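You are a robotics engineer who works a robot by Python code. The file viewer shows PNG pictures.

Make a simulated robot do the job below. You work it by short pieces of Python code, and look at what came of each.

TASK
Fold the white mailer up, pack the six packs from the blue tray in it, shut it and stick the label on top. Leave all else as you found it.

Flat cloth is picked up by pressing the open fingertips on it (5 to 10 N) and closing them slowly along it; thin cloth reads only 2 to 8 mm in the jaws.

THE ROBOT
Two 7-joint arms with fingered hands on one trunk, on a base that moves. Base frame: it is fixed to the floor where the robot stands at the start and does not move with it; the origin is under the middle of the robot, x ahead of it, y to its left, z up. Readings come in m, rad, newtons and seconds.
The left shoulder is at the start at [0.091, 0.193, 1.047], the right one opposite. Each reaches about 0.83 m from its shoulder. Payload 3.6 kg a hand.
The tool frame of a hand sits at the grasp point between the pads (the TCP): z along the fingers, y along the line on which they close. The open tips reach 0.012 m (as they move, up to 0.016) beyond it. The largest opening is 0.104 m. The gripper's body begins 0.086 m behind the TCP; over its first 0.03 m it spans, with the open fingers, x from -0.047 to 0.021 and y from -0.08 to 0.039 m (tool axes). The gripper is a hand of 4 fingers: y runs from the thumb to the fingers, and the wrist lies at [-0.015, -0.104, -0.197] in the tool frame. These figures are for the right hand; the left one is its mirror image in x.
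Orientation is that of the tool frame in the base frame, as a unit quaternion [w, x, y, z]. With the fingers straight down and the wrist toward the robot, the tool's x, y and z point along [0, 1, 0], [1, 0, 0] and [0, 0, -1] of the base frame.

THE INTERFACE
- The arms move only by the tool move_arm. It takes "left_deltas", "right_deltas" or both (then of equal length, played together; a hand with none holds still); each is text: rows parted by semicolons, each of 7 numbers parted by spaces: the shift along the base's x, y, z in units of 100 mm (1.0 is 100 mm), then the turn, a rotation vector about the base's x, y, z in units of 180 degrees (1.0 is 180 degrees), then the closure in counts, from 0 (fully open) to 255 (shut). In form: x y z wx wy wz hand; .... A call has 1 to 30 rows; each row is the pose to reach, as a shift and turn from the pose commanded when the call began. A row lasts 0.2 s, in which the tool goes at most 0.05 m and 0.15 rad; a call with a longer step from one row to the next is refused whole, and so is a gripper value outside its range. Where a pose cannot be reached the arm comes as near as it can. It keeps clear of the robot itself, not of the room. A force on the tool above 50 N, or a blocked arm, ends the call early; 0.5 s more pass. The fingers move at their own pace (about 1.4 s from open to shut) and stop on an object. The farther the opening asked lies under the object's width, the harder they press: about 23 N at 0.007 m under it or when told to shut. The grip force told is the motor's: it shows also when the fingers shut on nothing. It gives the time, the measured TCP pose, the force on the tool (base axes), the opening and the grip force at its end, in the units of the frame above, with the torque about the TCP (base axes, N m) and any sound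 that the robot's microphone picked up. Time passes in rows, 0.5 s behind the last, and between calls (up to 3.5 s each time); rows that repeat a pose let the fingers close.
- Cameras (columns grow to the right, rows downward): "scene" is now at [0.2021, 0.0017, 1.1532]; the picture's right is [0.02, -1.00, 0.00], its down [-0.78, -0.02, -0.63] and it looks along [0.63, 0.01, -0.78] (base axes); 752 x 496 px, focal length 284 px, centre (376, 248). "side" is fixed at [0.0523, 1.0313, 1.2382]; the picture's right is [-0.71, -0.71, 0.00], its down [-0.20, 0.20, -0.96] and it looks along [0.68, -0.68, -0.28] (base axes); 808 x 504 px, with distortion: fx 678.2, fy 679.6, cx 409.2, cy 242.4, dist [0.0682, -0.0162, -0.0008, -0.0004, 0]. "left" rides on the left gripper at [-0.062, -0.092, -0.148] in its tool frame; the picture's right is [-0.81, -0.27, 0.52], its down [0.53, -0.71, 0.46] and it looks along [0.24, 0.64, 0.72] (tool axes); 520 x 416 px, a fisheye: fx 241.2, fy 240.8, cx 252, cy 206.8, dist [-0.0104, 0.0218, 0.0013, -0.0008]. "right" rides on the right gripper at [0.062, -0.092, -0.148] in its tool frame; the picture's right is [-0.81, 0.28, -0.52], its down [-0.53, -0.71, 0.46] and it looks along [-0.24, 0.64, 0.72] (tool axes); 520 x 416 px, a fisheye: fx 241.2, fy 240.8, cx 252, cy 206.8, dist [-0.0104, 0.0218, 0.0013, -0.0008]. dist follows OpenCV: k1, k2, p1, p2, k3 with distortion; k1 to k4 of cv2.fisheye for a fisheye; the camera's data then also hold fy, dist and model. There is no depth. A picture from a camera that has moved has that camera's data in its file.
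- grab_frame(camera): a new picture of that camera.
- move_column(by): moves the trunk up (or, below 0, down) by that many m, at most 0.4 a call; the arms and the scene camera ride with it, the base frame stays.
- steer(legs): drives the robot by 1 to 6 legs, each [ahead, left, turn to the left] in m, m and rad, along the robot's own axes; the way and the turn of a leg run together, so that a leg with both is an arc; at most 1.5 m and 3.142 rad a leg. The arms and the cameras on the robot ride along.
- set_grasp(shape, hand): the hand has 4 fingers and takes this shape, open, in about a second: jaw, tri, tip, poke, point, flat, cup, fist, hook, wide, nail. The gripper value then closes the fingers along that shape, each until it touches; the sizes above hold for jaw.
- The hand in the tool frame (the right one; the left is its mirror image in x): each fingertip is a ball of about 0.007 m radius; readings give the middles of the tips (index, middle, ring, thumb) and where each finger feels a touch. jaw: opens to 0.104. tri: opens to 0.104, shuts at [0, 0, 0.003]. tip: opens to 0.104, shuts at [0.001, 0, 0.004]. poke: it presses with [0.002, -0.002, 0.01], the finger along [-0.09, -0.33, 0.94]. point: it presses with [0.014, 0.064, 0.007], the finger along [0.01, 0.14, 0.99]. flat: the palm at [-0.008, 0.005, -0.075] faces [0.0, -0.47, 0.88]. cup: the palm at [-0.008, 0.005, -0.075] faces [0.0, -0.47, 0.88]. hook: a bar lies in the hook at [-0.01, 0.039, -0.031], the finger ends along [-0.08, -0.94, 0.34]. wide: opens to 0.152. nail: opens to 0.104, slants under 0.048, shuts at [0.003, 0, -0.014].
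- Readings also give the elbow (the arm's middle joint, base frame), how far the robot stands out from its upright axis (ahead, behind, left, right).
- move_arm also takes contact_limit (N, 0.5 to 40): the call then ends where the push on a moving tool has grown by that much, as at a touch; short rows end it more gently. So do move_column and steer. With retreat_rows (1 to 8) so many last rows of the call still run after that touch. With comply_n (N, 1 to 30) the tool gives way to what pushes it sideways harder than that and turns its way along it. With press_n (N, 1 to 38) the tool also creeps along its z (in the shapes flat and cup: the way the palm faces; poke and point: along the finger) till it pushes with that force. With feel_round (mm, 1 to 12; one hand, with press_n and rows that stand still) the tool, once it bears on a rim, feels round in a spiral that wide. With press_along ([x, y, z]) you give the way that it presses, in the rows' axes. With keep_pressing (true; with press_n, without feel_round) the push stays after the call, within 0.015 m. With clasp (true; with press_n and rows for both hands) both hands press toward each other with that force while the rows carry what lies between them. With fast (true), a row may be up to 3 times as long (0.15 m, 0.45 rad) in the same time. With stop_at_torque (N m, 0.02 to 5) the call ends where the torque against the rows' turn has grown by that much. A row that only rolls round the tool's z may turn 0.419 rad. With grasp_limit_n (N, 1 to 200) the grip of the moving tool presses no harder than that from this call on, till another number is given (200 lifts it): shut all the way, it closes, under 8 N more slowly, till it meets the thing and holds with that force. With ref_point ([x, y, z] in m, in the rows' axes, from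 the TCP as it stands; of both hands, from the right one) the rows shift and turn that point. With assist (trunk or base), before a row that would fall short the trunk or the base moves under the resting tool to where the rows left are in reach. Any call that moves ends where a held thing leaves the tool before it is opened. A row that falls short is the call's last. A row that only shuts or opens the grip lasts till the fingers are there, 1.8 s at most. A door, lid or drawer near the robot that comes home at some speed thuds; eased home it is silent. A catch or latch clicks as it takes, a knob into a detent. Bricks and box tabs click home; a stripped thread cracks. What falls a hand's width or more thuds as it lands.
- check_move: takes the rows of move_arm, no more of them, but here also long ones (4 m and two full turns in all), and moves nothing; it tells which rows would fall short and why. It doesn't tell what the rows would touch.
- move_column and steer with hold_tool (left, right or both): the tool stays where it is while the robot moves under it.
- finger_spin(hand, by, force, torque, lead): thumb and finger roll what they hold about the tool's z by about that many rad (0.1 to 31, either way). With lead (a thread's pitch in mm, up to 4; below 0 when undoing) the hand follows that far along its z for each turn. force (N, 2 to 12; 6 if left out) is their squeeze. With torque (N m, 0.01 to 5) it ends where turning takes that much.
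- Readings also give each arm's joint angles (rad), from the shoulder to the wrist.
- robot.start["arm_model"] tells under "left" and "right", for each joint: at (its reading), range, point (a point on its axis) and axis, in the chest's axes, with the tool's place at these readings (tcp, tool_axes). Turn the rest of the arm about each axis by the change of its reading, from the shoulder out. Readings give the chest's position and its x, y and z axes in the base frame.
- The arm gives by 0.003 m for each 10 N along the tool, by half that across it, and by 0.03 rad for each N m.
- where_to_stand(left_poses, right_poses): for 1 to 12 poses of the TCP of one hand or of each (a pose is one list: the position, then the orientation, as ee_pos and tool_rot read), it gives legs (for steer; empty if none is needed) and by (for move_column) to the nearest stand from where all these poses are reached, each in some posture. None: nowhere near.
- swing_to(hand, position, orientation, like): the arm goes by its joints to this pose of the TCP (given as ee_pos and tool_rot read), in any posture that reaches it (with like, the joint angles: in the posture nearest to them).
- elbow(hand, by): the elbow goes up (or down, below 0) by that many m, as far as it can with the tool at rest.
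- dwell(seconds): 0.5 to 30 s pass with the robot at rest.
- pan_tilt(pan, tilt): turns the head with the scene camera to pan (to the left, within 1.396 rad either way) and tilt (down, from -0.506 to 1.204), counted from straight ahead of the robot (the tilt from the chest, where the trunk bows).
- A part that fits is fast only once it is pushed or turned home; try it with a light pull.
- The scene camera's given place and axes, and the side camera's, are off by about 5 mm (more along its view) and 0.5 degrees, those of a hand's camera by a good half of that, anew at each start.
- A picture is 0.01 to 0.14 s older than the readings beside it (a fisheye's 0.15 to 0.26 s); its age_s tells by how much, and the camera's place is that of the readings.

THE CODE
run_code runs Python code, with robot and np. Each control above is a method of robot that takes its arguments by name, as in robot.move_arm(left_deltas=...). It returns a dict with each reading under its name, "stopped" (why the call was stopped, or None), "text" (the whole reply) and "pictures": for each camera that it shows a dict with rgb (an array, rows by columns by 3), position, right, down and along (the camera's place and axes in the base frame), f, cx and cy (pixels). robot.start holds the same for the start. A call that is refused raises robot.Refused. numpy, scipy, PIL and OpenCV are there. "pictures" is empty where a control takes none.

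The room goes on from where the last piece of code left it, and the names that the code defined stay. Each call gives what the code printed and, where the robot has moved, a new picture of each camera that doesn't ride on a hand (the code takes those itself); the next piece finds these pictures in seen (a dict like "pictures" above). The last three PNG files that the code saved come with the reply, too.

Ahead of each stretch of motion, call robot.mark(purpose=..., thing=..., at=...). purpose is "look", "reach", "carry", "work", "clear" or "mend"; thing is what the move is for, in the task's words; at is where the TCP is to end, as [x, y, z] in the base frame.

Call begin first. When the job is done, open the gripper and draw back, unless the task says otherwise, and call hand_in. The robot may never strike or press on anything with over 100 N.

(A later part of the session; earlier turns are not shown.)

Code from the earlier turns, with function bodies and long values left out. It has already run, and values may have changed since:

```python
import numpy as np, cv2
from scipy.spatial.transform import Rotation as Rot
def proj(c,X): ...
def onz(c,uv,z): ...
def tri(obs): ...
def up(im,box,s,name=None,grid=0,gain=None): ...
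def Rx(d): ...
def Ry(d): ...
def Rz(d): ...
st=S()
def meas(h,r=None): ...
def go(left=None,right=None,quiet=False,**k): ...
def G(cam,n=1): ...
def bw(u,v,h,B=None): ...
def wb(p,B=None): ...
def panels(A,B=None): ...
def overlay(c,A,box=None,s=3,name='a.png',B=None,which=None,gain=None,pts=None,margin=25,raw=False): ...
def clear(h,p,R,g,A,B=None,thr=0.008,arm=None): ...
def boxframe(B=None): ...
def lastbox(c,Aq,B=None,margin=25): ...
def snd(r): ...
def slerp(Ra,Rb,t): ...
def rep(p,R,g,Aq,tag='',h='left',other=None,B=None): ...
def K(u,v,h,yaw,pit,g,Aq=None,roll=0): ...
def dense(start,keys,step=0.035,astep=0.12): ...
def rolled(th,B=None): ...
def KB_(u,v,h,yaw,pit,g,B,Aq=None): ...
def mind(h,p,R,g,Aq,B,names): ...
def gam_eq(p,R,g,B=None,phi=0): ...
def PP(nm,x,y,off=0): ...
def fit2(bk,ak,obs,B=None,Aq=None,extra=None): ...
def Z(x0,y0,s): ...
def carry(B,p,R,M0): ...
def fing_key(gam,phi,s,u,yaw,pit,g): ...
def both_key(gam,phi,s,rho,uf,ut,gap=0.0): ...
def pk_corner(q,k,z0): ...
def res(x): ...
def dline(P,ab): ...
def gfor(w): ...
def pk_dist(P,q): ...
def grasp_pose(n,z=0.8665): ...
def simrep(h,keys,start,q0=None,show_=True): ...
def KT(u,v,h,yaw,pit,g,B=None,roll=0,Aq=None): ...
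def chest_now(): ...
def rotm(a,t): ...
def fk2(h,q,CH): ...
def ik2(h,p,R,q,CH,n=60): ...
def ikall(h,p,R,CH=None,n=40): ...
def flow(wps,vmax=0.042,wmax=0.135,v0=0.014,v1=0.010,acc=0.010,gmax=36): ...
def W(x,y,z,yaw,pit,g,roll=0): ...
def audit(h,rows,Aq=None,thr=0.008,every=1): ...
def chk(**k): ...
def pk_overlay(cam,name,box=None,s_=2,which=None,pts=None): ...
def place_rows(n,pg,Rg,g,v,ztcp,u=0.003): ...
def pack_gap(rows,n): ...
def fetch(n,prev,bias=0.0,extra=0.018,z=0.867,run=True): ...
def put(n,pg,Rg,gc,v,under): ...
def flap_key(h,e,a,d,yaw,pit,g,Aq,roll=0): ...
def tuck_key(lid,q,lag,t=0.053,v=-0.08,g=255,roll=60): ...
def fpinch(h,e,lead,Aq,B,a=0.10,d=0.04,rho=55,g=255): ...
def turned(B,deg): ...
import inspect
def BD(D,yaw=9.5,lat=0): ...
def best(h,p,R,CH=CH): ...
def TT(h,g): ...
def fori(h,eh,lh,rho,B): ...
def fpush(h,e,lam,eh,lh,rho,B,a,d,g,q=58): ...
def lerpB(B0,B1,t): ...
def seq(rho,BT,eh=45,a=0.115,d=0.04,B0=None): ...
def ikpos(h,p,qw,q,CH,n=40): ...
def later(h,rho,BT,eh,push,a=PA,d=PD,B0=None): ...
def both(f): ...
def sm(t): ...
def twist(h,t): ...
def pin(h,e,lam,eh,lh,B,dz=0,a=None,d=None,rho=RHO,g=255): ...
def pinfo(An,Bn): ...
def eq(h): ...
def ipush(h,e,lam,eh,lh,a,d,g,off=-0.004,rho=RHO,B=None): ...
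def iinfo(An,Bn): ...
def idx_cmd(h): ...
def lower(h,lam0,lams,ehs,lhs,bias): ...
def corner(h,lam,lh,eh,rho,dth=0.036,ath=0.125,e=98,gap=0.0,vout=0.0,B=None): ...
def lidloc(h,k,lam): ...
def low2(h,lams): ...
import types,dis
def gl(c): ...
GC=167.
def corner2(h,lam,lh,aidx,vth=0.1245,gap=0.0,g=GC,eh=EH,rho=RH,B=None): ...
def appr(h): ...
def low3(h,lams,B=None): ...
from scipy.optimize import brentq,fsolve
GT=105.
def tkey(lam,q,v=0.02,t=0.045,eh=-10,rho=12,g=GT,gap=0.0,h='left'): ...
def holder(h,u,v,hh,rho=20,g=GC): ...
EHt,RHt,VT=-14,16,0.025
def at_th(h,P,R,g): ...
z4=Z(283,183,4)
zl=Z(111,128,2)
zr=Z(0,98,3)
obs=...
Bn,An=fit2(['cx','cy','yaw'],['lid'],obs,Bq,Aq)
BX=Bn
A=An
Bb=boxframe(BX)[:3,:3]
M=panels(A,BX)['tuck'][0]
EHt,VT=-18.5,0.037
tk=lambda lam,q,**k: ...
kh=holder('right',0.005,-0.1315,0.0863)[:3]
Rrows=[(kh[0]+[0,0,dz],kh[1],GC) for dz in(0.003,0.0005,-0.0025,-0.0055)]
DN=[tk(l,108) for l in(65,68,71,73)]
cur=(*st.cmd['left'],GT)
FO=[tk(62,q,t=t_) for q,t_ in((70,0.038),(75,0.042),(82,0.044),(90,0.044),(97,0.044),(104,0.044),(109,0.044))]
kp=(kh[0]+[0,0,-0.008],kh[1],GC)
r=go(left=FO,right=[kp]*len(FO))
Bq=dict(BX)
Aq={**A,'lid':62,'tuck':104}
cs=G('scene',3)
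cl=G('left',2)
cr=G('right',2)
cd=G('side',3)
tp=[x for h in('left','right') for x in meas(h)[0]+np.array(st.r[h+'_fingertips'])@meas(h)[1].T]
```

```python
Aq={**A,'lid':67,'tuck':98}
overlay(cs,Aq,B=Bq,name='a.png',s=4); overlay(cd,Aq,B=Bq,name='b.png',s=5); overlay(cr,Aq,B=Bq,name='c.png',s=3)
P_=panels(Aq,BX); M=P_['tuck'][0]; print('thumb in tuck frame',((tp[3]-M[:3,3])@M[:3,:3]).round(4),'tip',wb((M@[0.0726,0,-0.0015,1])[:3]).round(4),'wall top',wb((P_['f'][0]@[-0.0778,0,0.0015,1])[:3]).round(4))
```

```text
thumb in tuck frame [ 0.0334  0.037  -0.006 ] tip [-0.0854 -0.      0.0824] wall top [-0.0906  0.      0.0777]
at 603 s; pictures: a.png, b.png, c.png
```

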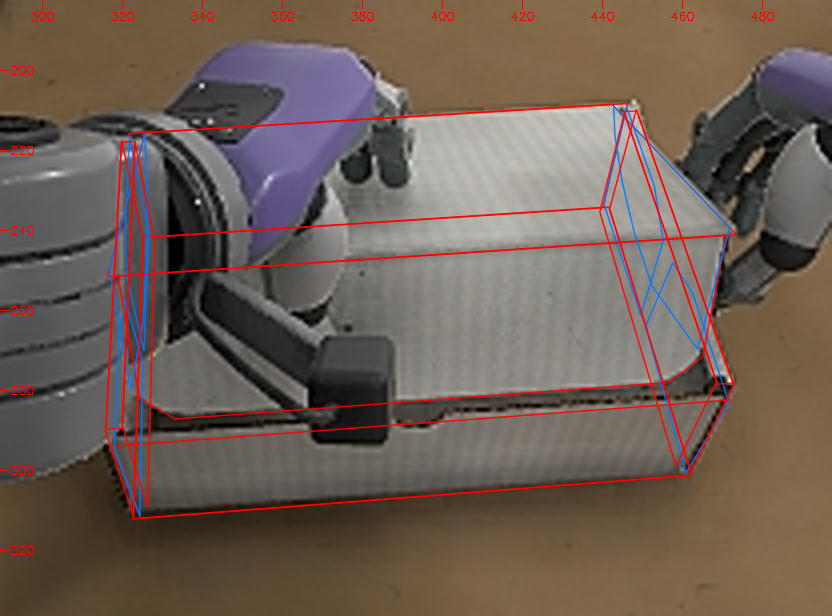

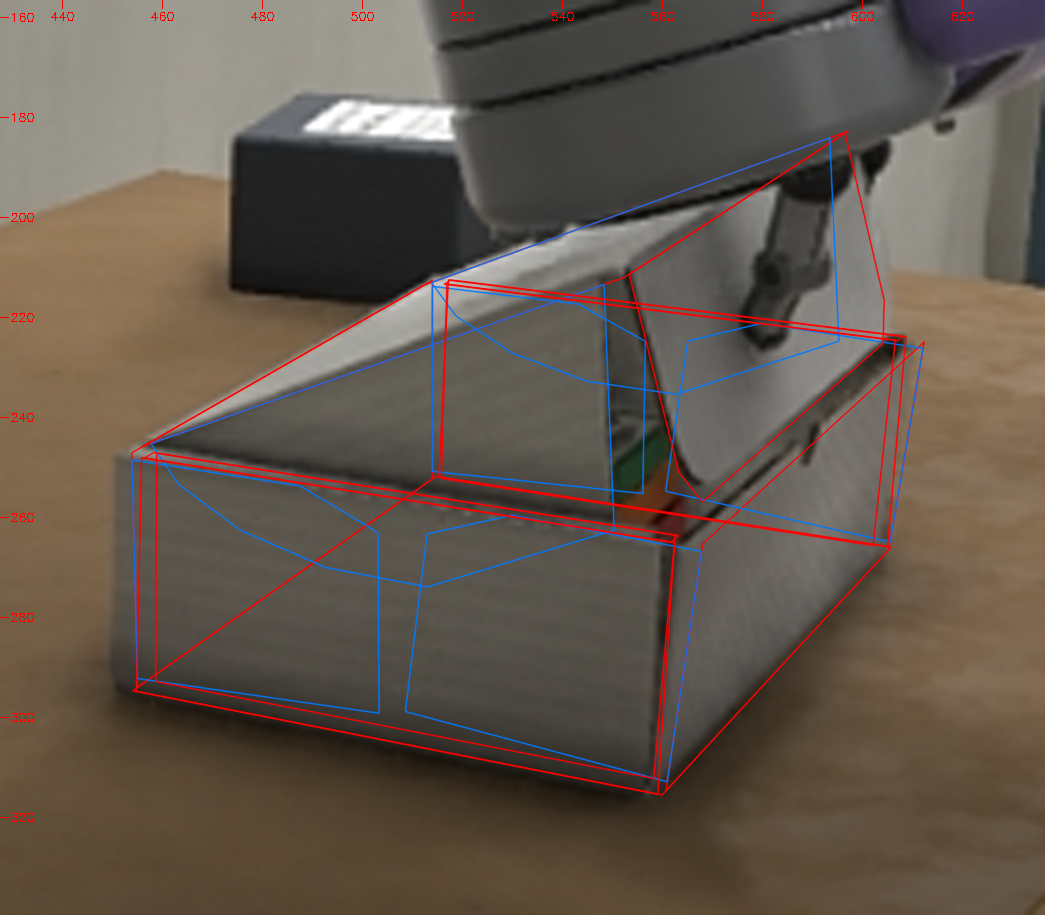

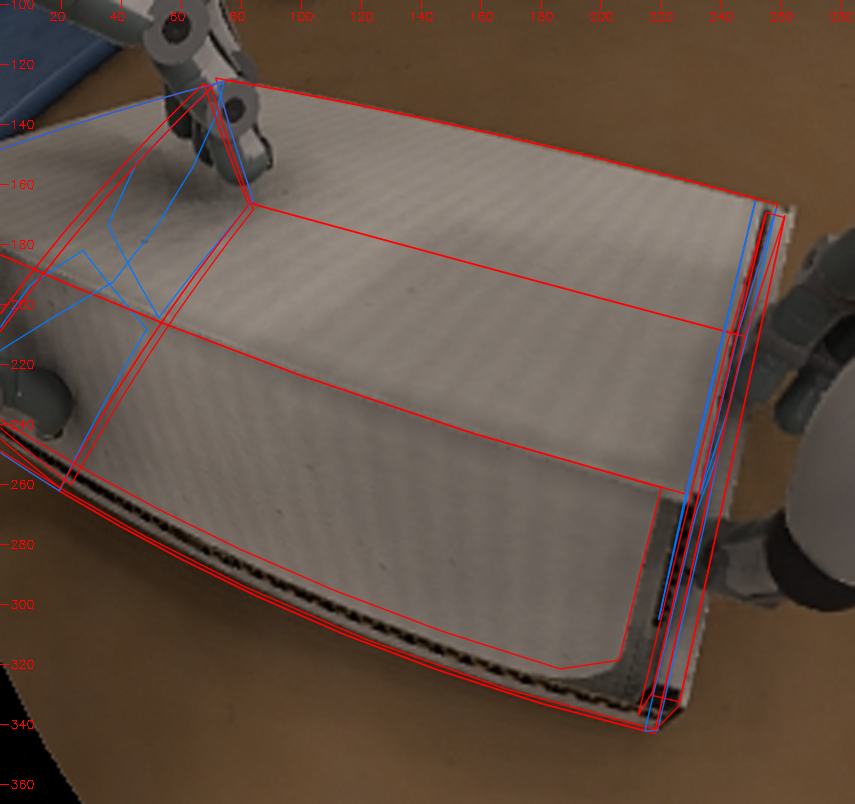

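```python
p0,R0=st.cmd['left']; th0=p0+R0@TT('left',GT)[3]; Hn=panels(A,BX)['lid'][0][:3,3]; vax=Bb[:,1]
def rv(deg): return Rot.from_rotvec(-vax*np.radians(deg)).as_matrix()
def dn(deg,push,pit):
    th=th0+Bb@[push,0,push*0.25]; th=Hn+rv(deg)@(th-Hn); R=rv(pit)@R0; return th-R@TT('left',GT)[3],R,GT
DN=[dn(0,0.003,-1),dn(0.3,0.0055,-2.5),dn(2,0.006,-2.5),dn(4.5,0.006,-1),dn(7,0.005,1),dn(9.5,0.004,3)]
for k,l in zip(DN,(67,67.3,69,71.5,74,76.5)): print([wb(x).round(3).tolist() for x in (k[0]+TT('left',GT)@k[1].T)[[1,3]]],clear('left',*k,{**A,'lid':l,'tuck':104,'f':90},thr=0.012))
if chk(left=DN):
    robot.mark(purpose='work',thing='tuck of the mailer lid (into the box)',at=list(map(float,DN[-1][0])))
    r=go(left=DN,contact_limit=9); snd(r); Aq={**A,'lid':76,'tuck':104,'f':89}
    cs=G('scene',3); cr=G('right',2); cd=G('side',3)
    overlay(cs,Aq,B=Bq,name='a.png',s=4); overlay(cd,Aq,B=Bq,name='b.png',s=5); overlay(cr,Aq,B=Bq,name='c.png',s=3)
```

```text
Traceback (most recent call last):
  File "code244", line 6, in <module>
    for k,l in zip(DN,(67,67.3,69,71.5,74,76.5)): print([wb(x).round(3).tolist() for x in (k[0]+TT('left',GT)@k[1].T)[[1,3]]],clear('left',*k,{**A,'lid':l,'tuck':104,'f':90},thr=0.012))
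                                                         ~~^^^
  File "code61", line 3, in boxframe
    B=B or BX; return H(Rz(B['yaw'])@Ry(B.get('pitch',0))@Rx(B.get('roll',0)),(B['cx'],B['cy'],B['z']))
                        ~~^^^^^^^^^^
TypeError: rv() takes 1 positional argument but 2 were given
at 603 s; pictures: none, as the robot has not moved
```

```python
rvd=rv
for f_ in(Rz,Ry,Rx): dis.dis(f_)
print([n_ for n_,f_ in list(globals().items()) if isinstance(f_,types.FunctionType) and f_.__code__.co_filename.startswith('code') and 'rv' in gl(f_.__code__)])
```

```text
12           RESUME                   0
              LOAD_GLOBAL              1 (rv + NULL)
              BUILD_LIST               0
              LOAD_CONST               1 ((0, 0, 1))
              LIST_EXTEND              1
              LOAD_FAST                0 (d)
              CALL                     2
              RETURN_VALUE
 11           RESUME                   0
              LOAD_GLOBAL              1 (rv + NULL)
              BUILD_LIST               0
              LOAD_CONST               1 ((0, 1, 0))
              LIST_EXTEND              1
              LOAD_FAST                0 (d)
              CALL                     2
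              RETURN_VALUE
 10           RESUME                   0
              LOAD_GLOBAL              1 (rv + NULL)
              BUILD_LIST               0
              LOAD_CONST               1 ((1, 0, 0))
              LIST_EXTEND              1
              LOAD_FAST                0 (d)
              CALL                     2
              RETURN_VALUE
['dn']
at 603 s; pictures: none, as the robot has not moved
```

```python
def rv(ax,deg):
    ax=np.array(ax,float); return Rot.from_rotvec(ax/np.linalg.norm(ax)*np.radians(deg)).as_matrix()
assert np.allclose(boxframe(BX)[:3,:3],Bb) and np.allclose(panels(A,BX)['lid'][0][:3,3],Hn)
def dnk(deg,push,pit):
    th=th0+Bb@[push,0,push*0.25]; th=Hn+rv(-vax,deg)@(th-Hn); R=rv(-vax,pit)@R0; return th-R@TT('left',GT)[3],R,GT
DN=[dnk(0,0.003,-1),dnk(0.3,0.0055,-2.5),dnk(2,0.006,-2.5),dnk(4.5,0.006,-1),dnk(7,0.005,1),dnk(9.5,0.004,3)]
for k,l in zip(DN,(67,67.3,69,71.5,74,76.5)): print([wb(x).round(3).tolist() for x in (k[0]+TT('left',GT)@k[1].T)[[1,3]]],clear('left',*k,{**A,'lid':l,'tuck':104,'f':90},thr=0.012))
ok=chk(left=DN)
```

```text
[[0.003, 0.022, 0.141], [-0.069, 0.037, 0.123]] index/lid:11 middle/lid:11 thumb/lid:2 thumb/tuck:-7
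[[0.006, 0.022, 0.139], [-0.067, 0.037, 0.123]] index/lid:11 middle/lid:11 thumb/lid:-1 thumb/tuck:-8
[[0.005, 0.022, 0.135], [-0.068, 0.037, 0.119]] index/lid:10 middle/lid:10 thumb/lid:-2 thumb/tuck:-8
[[0.003, 0.022, 0.13], [-0.069, 0.037, 0.112]] index/lid:9 middle/lid:8 ring/lid:12 thumb/lid:-3 thumb/tuck:-8
[[0.0, 0.022, 0.125], [-0.072, 0.037, 0.104]] index/lid:8 middle/lid:7 ring/lid:10 thumb/lid:-2 thumb/tuck:-8
[[-0.003, 0.022, 0.12], [-0.074, 0.037, 0.097]] index/lid:7 middle/lid:6 ring/lid:9 thumb/lid:-2 thumb/tuck:-8
CHECK: every row is in reach
at 603 s; pictures: scene, side
```

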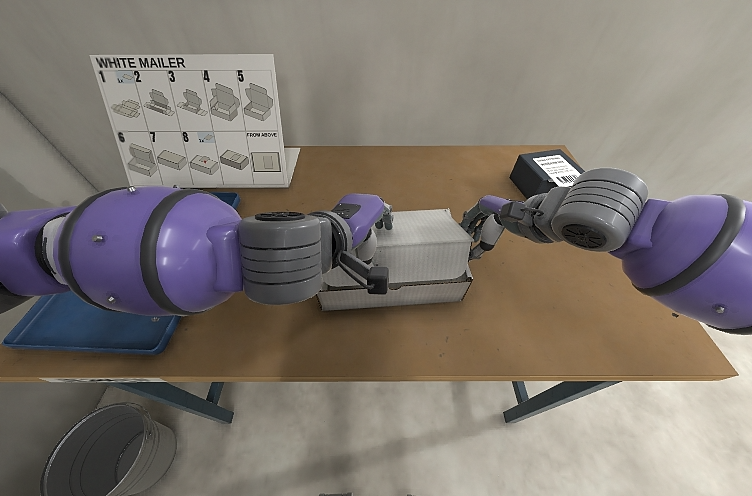

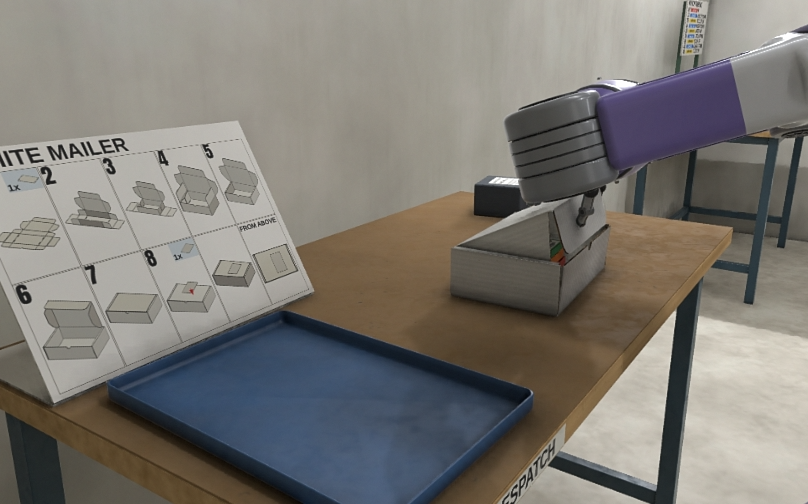

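```python
DN=[dnk(0,0.003,0),dnk(0.3,0.0055,-0.5),dnk(2,0.006,0),dnk(4.5,0.0055,1.5),dnk(7,0.005,3.5),dnk(9.5,0.004,5.5)]
if chk(left=DN):
    robot.mark(purpose='work',thing='tuck of the mailer lid (into the box)',at=list(map(float,DN[-1][0])))
    r=go(left=DN,contact_limit=9); snd(r); Aq={**A,'lid':76,'tuck':104,'f':89}
    cs=G('scene',3); cr=G('right',2); cd=G('side',3)
    overlay(cs,Aq,B=Bq,name='a.png',s=4); overlay(cd,Aq,B=Bq,name='b.png',s=5); overlay(cr,Aq,B=Bq,name='c.png',s=3)
```

```text
CHECK: every row is in reach
t 604.6 stopped: None
  left p [0.6293 0.1204 0.965 ] F [-4.2, -0.8, 3.0] T [-0.01, 0.1, 0.05] w 0.0598 gf 0.0 q [1.524, 0.738, -1.609, 2.379, 0.08, -1.318, 1.559]
  extra {'left_touch': [[-0.0061, 0.0337, 0.0088], [0.0104, 0.0342, 0.01], None, [0.0031, -0.0307, 0.0049]], 'right_touch': [None, None, None, [-0.0048, -0.0285, 0.0111]], "left joints allow a turn about the tool's z of": [4.014, -1.396]}
  SOUND: []
at 605 s; pictures: scene, side, a.png, b.png, c.png
```

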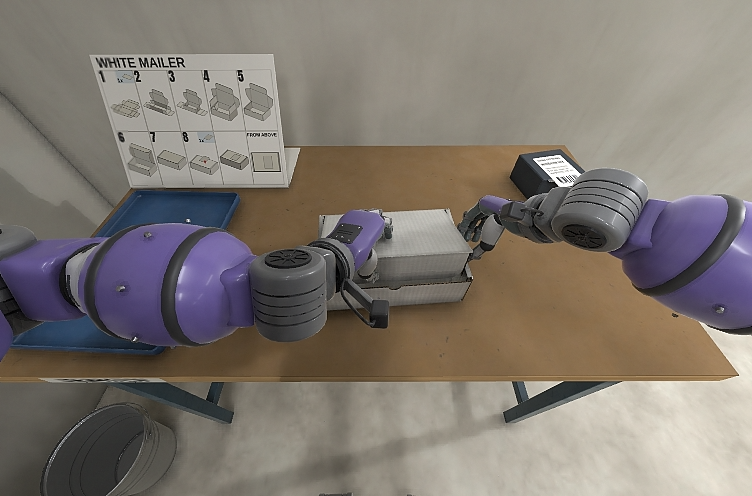

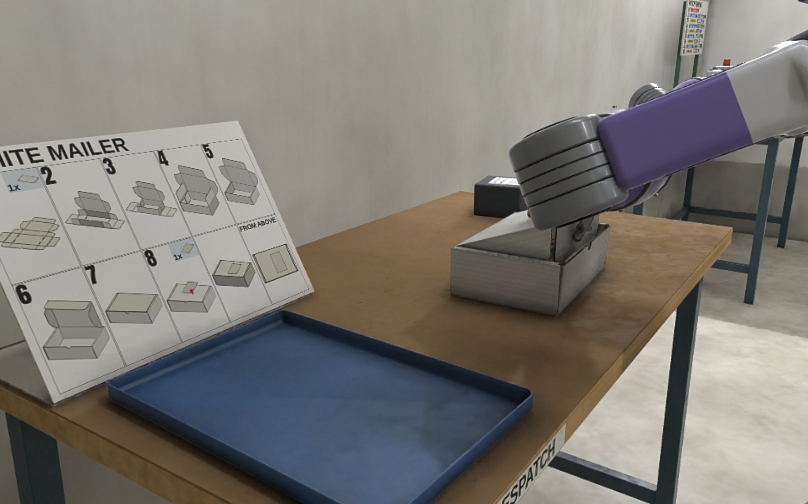

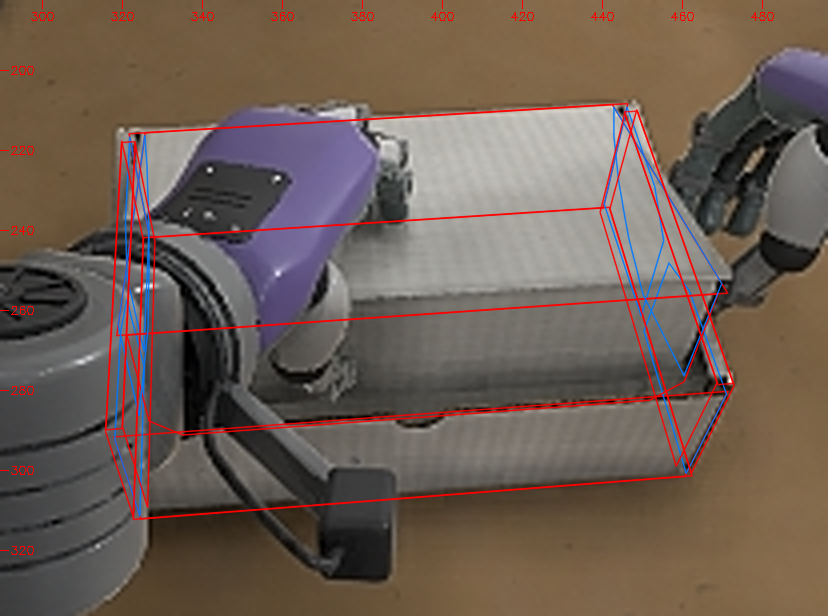

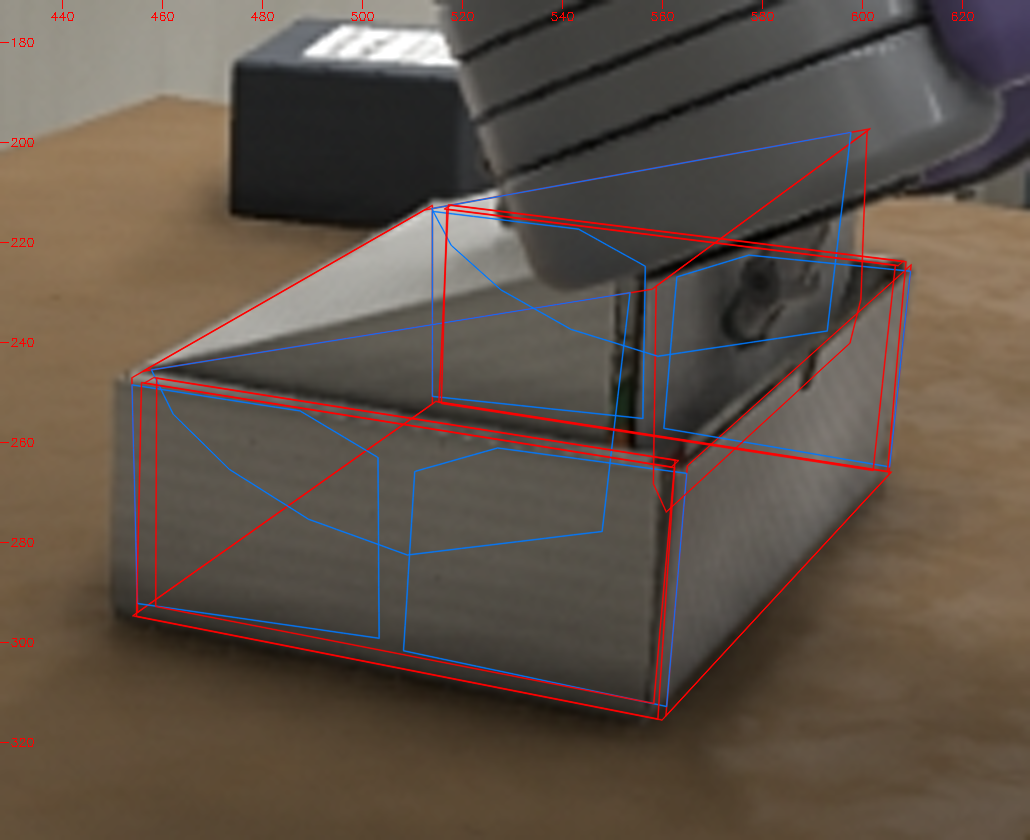

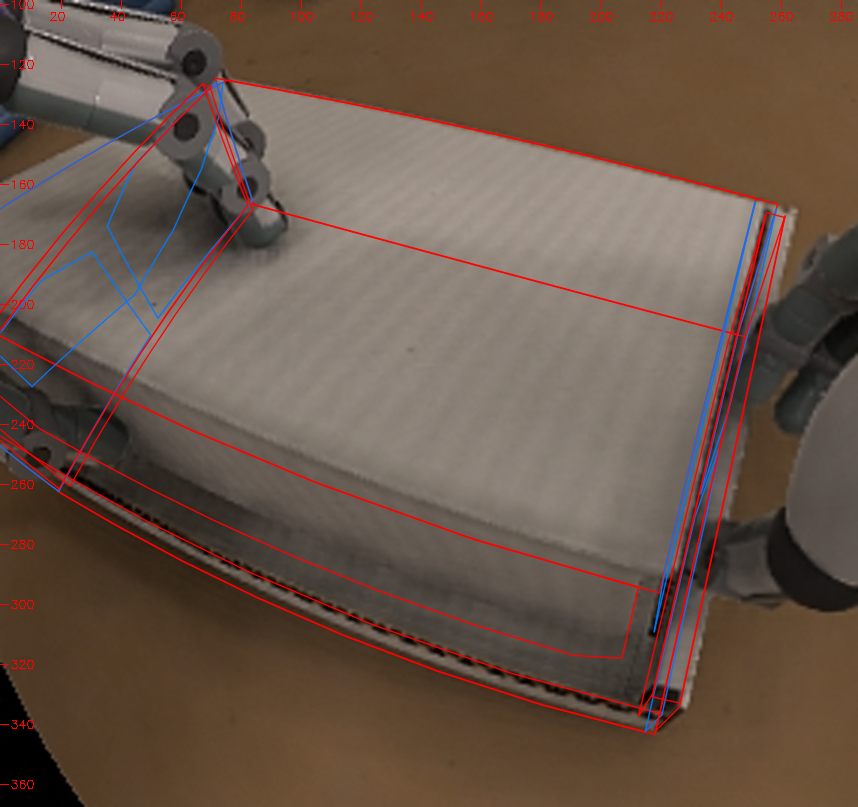

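```python
A.update(lid=74,tuck=108,f=89,dl=89,dr=89)
def midk(u,hh,lh,v=0.022,eh=EHt,rho=RHt):
    R=fori('left',eh,lh,rho,BX); return bw(u,v,hh)-R@TT('left',GT)[1],R,GT
pm,Rm_=meas('left'); print([wb(x).round(3).tolist() for x in pm+np.array(st.r['left_fingertips'])@Rm_.T])
lh0=brentq(lambda lh:(fori('left',EHt,lh,RHt,BX)[:,1]-st.cmd['left'][1][:,1])[2],0,60); print(lh0)
CL=[midk(-0.010,0.1175,lh0-3.5),midk(-0.022,0.113,lh0-10),midk(-0.033,0.105,lh0-16.5,rho=15),midk(-0.039,0.096,7,rho=14),midk(-0.040,0.090,5,rho=13),midk(-0.040,0.086,4,rho=12),midk(-0.040,0.083,4,rho=12)]
for k in CL: print([wb(x).round(3).tolist() for x in (k[0]+TT('left',GT)@k[1].T)],mind('left',*k,A,BX,['f'])[0].round(3))
if chk(left=CL):
    robot.mark(purpose='work',thing='lid of the mailer (press shut)',at=list(map(float,CL[-1][0])))
    r=go(left=CL); snd(r); Aq={**A,'lid':93,'tuck':88}
    print([wb(x).round(4).tolist() for x in meas('left')[0]+np.array(st.r['left_fingertips'])@meas('left')[1].T])
    cs=G('scene',3); cr=G('right',2); cd=G('side',3)
    overlay(cs,Aq,B=Bq,name='a.png',s=4,raw=True); overlay(cd,Aq,B=Bq,name='b.png',s=5,raw=True); overlay(cr,Aq,B=Bq,name='c.png',s=3,raw=True)
```

```text
[[-0.014, 0.006, 0.125], [-0.006, 0.022, 0.123], [-0.001, 0.037, 0.124], [-0.075, 0.035, 0.097]]
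26.43217070176879
[[-0.017, 0.007, 0.12], [-0.01, 0.022, 0.117], [-0.004, 0.038, 0.119], [-0.081, 0.037, 0.096]] 0.01
[[-0.028, 0.007, 0.117], [-0.022, 0.022, 0.113], [-0.016, 0.038, 0.114], [-0.095, 0.037, 0.099]] 0.015
[[-0.039, 0.007, 0.109], [-0.033, 0.022, 0.105], [-0.027, 0.039, 0.105], [-0.108, 0.037, 0.1]] 0.021
[[-0.044, 0.007, 0.1], [-0.039, 0.022, 0.096], [-0.033, 0.039, 0.096], [-0.114, 0.037, 0.094]] 0.022
[[-0.045, 0.007, 0.094], [-0.04, 0.022, 0.09], [-0.034, 0.039, 0.09], [-0.115, 0.037, 0.091]] 0.022
[[-0.045, 0.007, 0.09], [-0.04, 0.022, 0.086], [-0.034, 0.039, 0.087], [-0.115, 0.037, 0.088]] 0.02
[[-0.045, 0.007, 0.087], [-0.04, 0.022, 0.083], [-0.034, 0.039, 0.084], [-0.115, 0.037, 0.085]] 0.019
CHECK: every row is in reach
t 606.5 stopped: None
  left p [0.5952 0.1112 0.9403] F [0.4, -0.3, 3.3] T [0.06, -0.11, -0.02] w 0.0603 gf 0.0 q [1.58, 0.698, -1.552, 2.321, 0.546, -1.328, 1.532]
  extra {'left_touch': [None, [0.015, 0.0325, 0.0116], [0.0308, 0.0389, 0.008], None], 'right_touch': [None, None, None, [-0.0033, -0.0281, 0.012]], "left joints allow a turn about the tool's z of": [0.873, -1.571]}
  SOUND: []
[[-0.0462, 0.0066, 0.0866], [-0.0437, 0.0236, 0.0832], [-0.035, 0.038, 0.0836], [-0.1157, 0.037, 0.084]]
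at 606 s; pictures: scene, side, a.png, b.png, c.png
```

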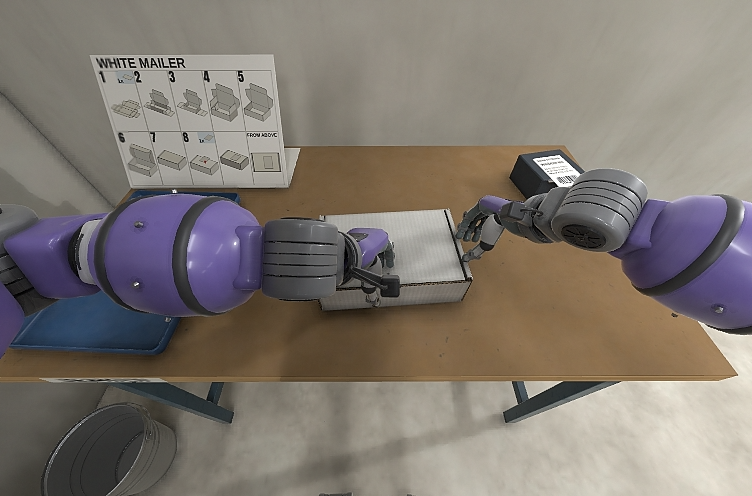

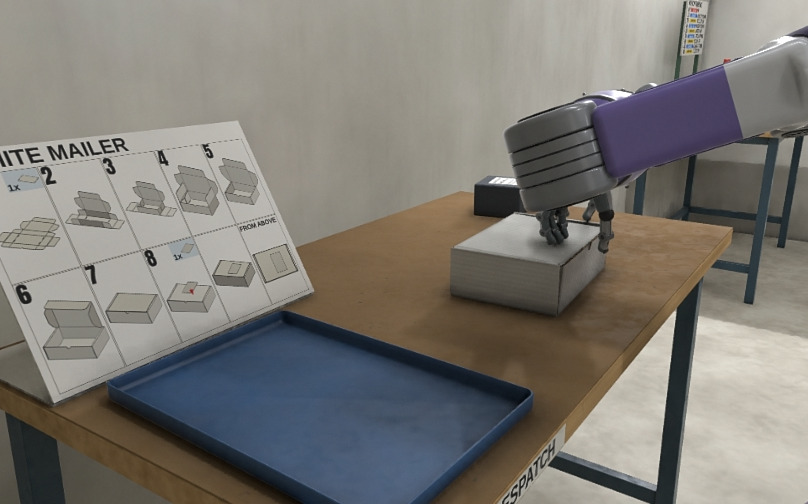

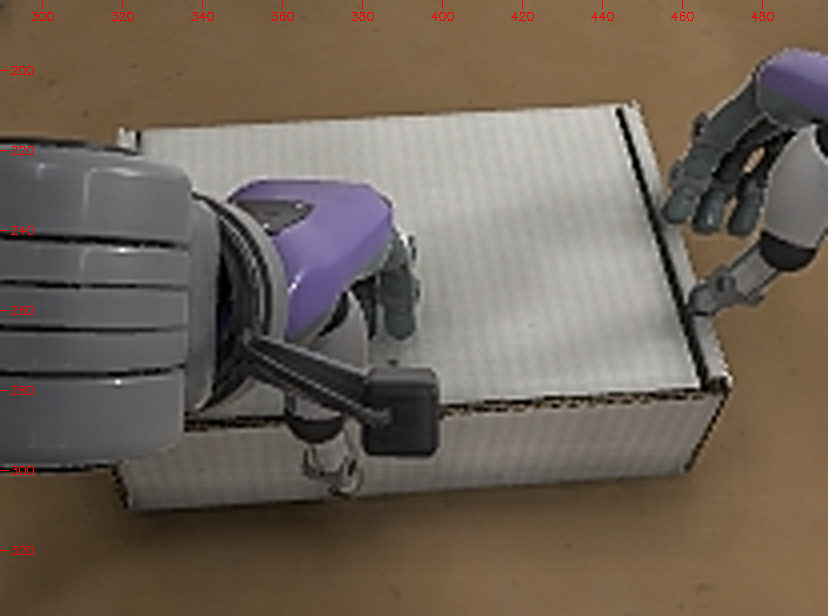

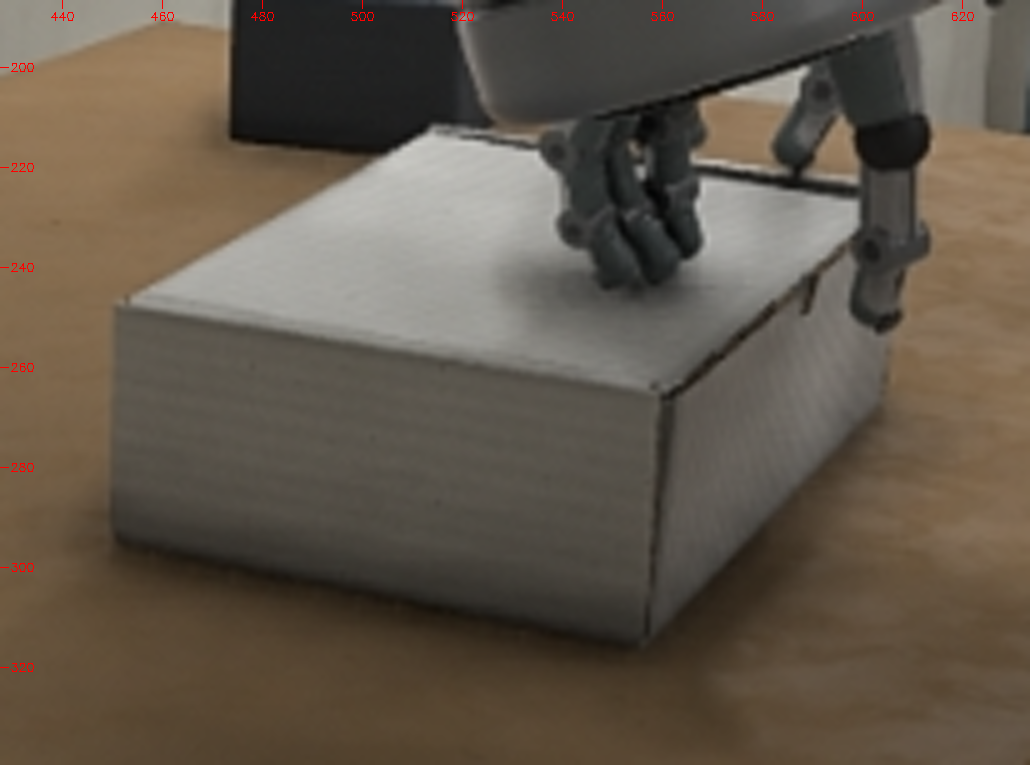

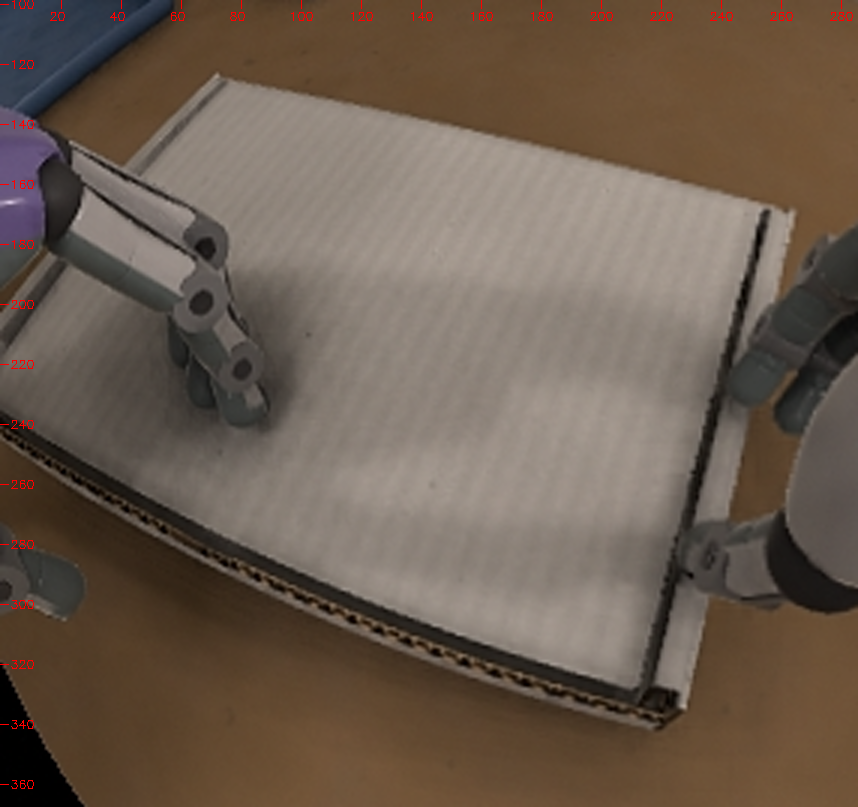

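```python
import cv2
cs=G('scene',12); cd=G('side',12)
up(cs['rgb'],(495,135,605,215),9,'a.png',grid=10)
up(cd['rgb'],(150,190,320,340),6,'b.png')
src=np.float32([(503,128),(624,52),(679,127),(562,203)]); lab=np.float32([(566,105),(601,83),(636,134),(602,156)])
Hm=cv2.getPerspectiveTransform(src,np.float32([(0,0),(1,0),(1,1),(0,1)])); print(cv2.perspectiveTransform(lab[None],Hm)[0].round(3))
up(cs['rgb'],(180,120,295,185),9,'c.png')
```

```text
[[0.444 0.147]
 [0.736 0.147]
 [0.718 0.809]
 [0.428 0.809]]
at 606 s; pictures: a.png, b.png, c.png
```

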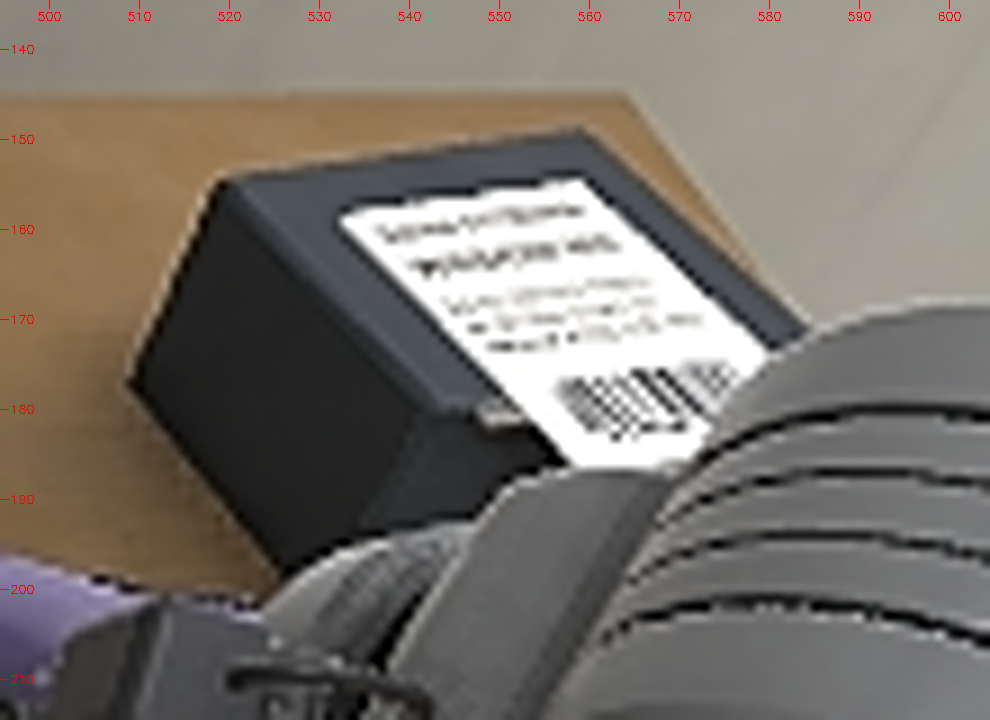

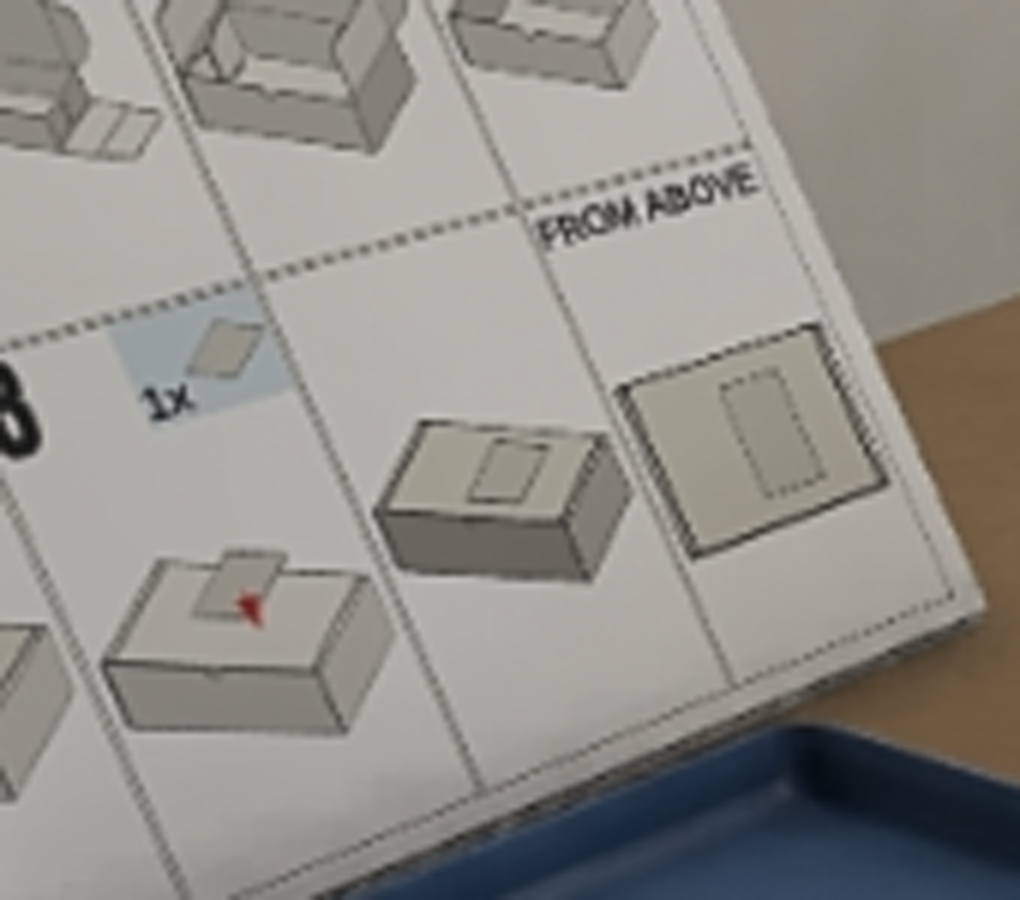

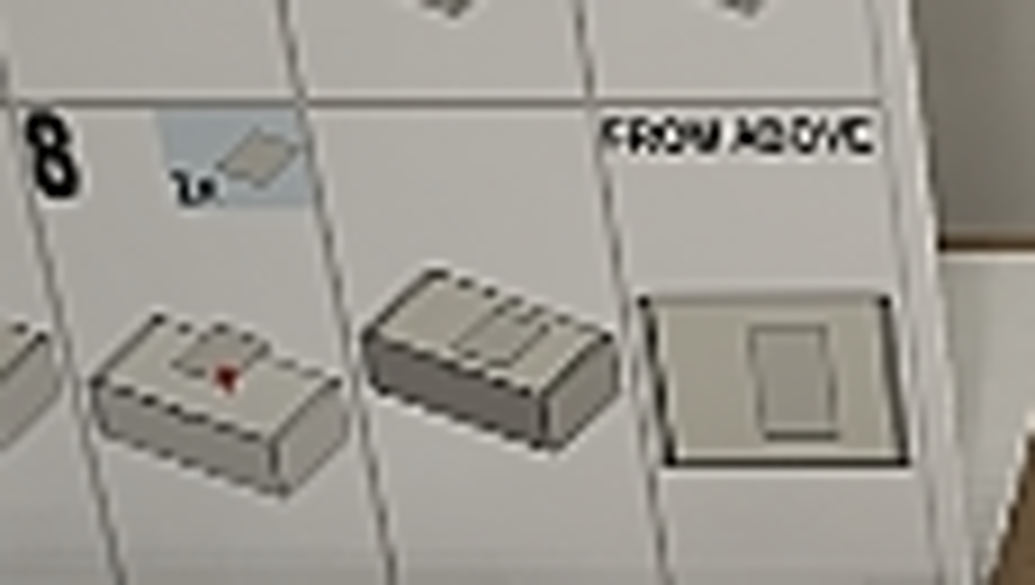

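```python
up(cd['rgb'],(465,165,545,225),12,'a.png',grid=10)
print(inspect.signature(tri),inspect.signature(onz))
for z in(0.92,0.925,0.93):
    Q=np.array([onz(cs,uv,z) for uv in[(532.0,157.9),(558.7,154.0),(559.5,188),(588.5,183)]]); print(z,Q.round(4).tolist(),np.linalg.norm(Q[0]-Q[1]).round(4),np.linalg.norm(Q[0]-Q[2]).round(4),proj(cd,Q).round(1).tolist())
    Q=np.array([onz(cs,uv,z) for uv in[(518.5,154.2),(558.5,148.3),(542.5,180.5)]]); print('   disp',Q.round(4).tolist(),proj(cd,Q).round(1).tolist())
print(onz(cs,(508.3,176.7),0.85))
```

```text
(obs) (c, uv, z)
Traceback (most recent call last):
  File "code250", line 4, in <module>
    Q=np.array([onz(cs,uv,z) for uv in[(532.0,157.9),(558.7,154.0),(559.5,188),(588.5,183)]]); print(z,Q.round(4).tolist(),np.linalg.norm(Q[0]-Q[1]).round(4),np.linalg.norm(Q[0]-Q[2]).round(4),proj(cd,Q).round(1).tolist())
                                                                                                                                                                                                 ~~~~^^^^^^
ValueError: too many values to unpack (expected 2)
at 606 s; pictures: a.png
```

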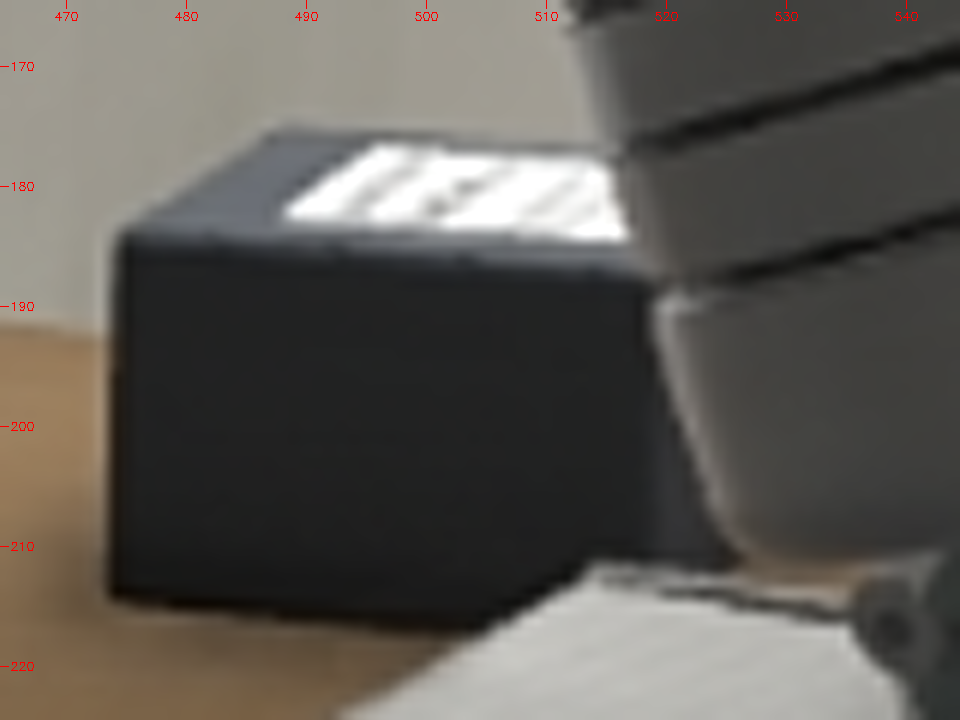

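```python
import traceback
Q=np.array([onz(cs,uv,0.925) for uv in[(532.0,157.9),(558.7,154.0),(559.5,188),(588.5,183)]]); print(Q.shape,Q)
try: print(proj(cd,Q))
except Exception: traceback.print_exc()
print(gl(proj.__code__),gl(onz.__code__))
```

```text
(4, 1, 3) [[[ 1.0332 -0.1987  0.925 ]]

 [[ 1.0639 -0.2685  0.925 ]]

 [[ 0.9217 -0.2422  0.925 ]]

 [[ 0.953  -0.3115  0.925 ]]]
Traceback (most recent call last):
  File "code251", line 3, in <module>
    try: print(proj(cd,Q))
               ~~~~^^^^^^
  File "<string>", line 17, in proj
ValueError: too many values to unpack (expected 2)
{'float', 'camK', 'camR', 'np'} {'ray'}
at 606 s; pictures: none, as the robot has not moved
```

```python
oz=lambda c,uv,z:np.ravel(onz(c,uv,z))
for z in(0.92,0.925,0.93,0.935):
    Q=np.array([oz(cs,uv,z) for uv in[(532.0,157.9),(558.7,154.0),(559.5,188),(588.5,183)]]); print(z,Q.round(4)[:,:2].tolist(),np.linalg.norm(Q[0]-Q[1]).round(4),np.linalg.norm(Q[0]-Q[2]).round(4),proj(cd,Q).round(1).tolist())
    Q=np.array([oz(cs,uv,z) for uv in[(518.5,154.2),(558.5,148.3),(542.5,180.5)]]); print('   disp',Q.round(4)[:,:2].tolist(),proj(cd,Q).round(1).tolist())
print(oz(cs,(508.3,176.7),0.85),oz(cd,(473.2,214),0.85))
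print(tri([(cs,(532.0,157.9)),(cd,(487.3,182.0))]),tri([(cs,(558.7,154.0)),(cd,(495.2,176.0))]),tri([(cs,(518.5,154.2)),(cd,(473.7,183.5))]),tri([(cs,(508.3,176.7)),(cd,(473.2,214))]))
```

```text
0.92 [[1.0415, -0.2019], [1.0726, -0.2726], [0.9286, -0.2459], [0.9603, -0.3161]] 0.0772 0.1211 [[484.8, 183.8], [493.2, 177.9], [536.0, 188.1], [542.2, 181.8]]
   disp [[1.0523, -0.1701], [1.1005, -0.2776], [0.9501, -0.2124]] [[472.4, 185.0], [485.6, 176.1], [519.3, 188.8]]
0.925 [[1.0332, -0.1987], [1.0639, -0.2685], [0.9217, -0.2422], [0.953, -0.3115]] 0.0762 0.1197 [[486.8, 182.4], [495.0, 176.6], [537.7, 186.6], [543.8, 180.4]]
   disp [[1.0439, -0.1672], [1.0915, -0.2734], [0.9429, -0.209]] [[474.5, 183.6], [487.4, 174.8], [521.2, 187.3]]
0.93 [[1.0249, -0.1955], [1.0553, -0.2644], [0.9147, -0.2384], [0.9457, -0.3069]] 0.0753 0.1182 [[488.8, 180.9], [496.9, 175.2], [539.4, 185.1], [545.4, 179.0]]
   disp [[1.0355, -0.1644], [1.0825, -0.2693], [0.9357, -0.2057]] [[476.6, 182.2], [489.3, 173.5], [523.0, 185.8]]
0.935 [[1.0166, -0.1923], [1.0466, -0.2603], [0.9078, -0.2347], [0.9383, -0.3023]] 0.0744 0.1168 [[490.8, 179.5], [498.8, 173.9], [541.2, 183.5], [547.0, 177.6]]
   disp [[1.0271, -0.1615], [1.0735, -0.2652], [0.9285, -0.2023]] [[478.7, 180.7], [491.2, 172.1], [524.9, 184.3]]
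[ 1.0508 -0.1689  0.85  ] [ 1.0524 -0.1759  0.85  ]
(array([ 1.0311, -0.1979,  0.9263]), [array([ 0., -0.]), array([-0., -0.])]) (array([ 1.0625, -0.2676,  0.9264]), [array([ 0. , -0.2]), array([0.1, 0.1])]) (array([ 1.0463, -0.1677,  0.9243]), [array([ 0. , -0.3]), array([0.1, 0.2])]) (array([ 1.0457, -0.1673,  0.853 ]), [array([0. , 0.2]), array([-0.2, -0.2])])
at 606 s; pictures: none, as the robot has not moved
```

```python
A.update(lid=94,tuck=88)
p0,R0=st.cmd['left']
Rw=fori('left',-25,2,18,BX); pw=bw(-0.005,0.065,0.155)
LW_=flow([(p0,R0,GT),(p0+[0,0,0.025],slerp(R0,Rw,0.2),GT+20),(pw,Rw,215)],vmax=0.03,v0=0.006)
for k in LW_: print(wb(k[0]).round(3),round(k[2]),clear('left',*k,A,thr=0.006))
if chk(left=LW_):
    robot.mark(purpose='clear',thing='lid of the mailer',at=list(map(float,pw)))
    r=go(left=LW_); snd(r)
    cs=G('scene',3); cr=G('right',2); cd=G('side',3)
    overlay(cs,A,name='a.png',s=4,raw=True); overlay(cd,A,name='b.png',s=5,raw=True); overlay(cr,A,name='c.png',s=3,raw=True)
```

```text
[-0.079  0.025  0.097] 111 
[-0.078  0.025  0.115] 127 
[-0.067  0.031  0.135] 156 
[-0.047  0.042  0.147] 179 
[-0.029  0.052  0.153] 196 
[-0.015  0.06   0.155] 207 
[-0.005  0.065  0.155] 215 
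CHECK: every row is in reach
t 608.5 stopped: None
  left p [0.656  0.1709 1.0076] F [-0.9, 0.4, 1.0] T [-0.01, 0.03, 0.03] w 0.0209 gf 1.5 q [1.73, 0.89, -1.401, 2.11, 1.072, -1.019, 1.08]
  extra {'right_touch': [None, None, None, [-0.0034, -0.0284, 0.0108]], "left joints allow a turn about the tool's z of": [3.491, -2.269]}
  SOUND: []
at 609 s; pictures: scene, side, a.png, b.png, c.png
```

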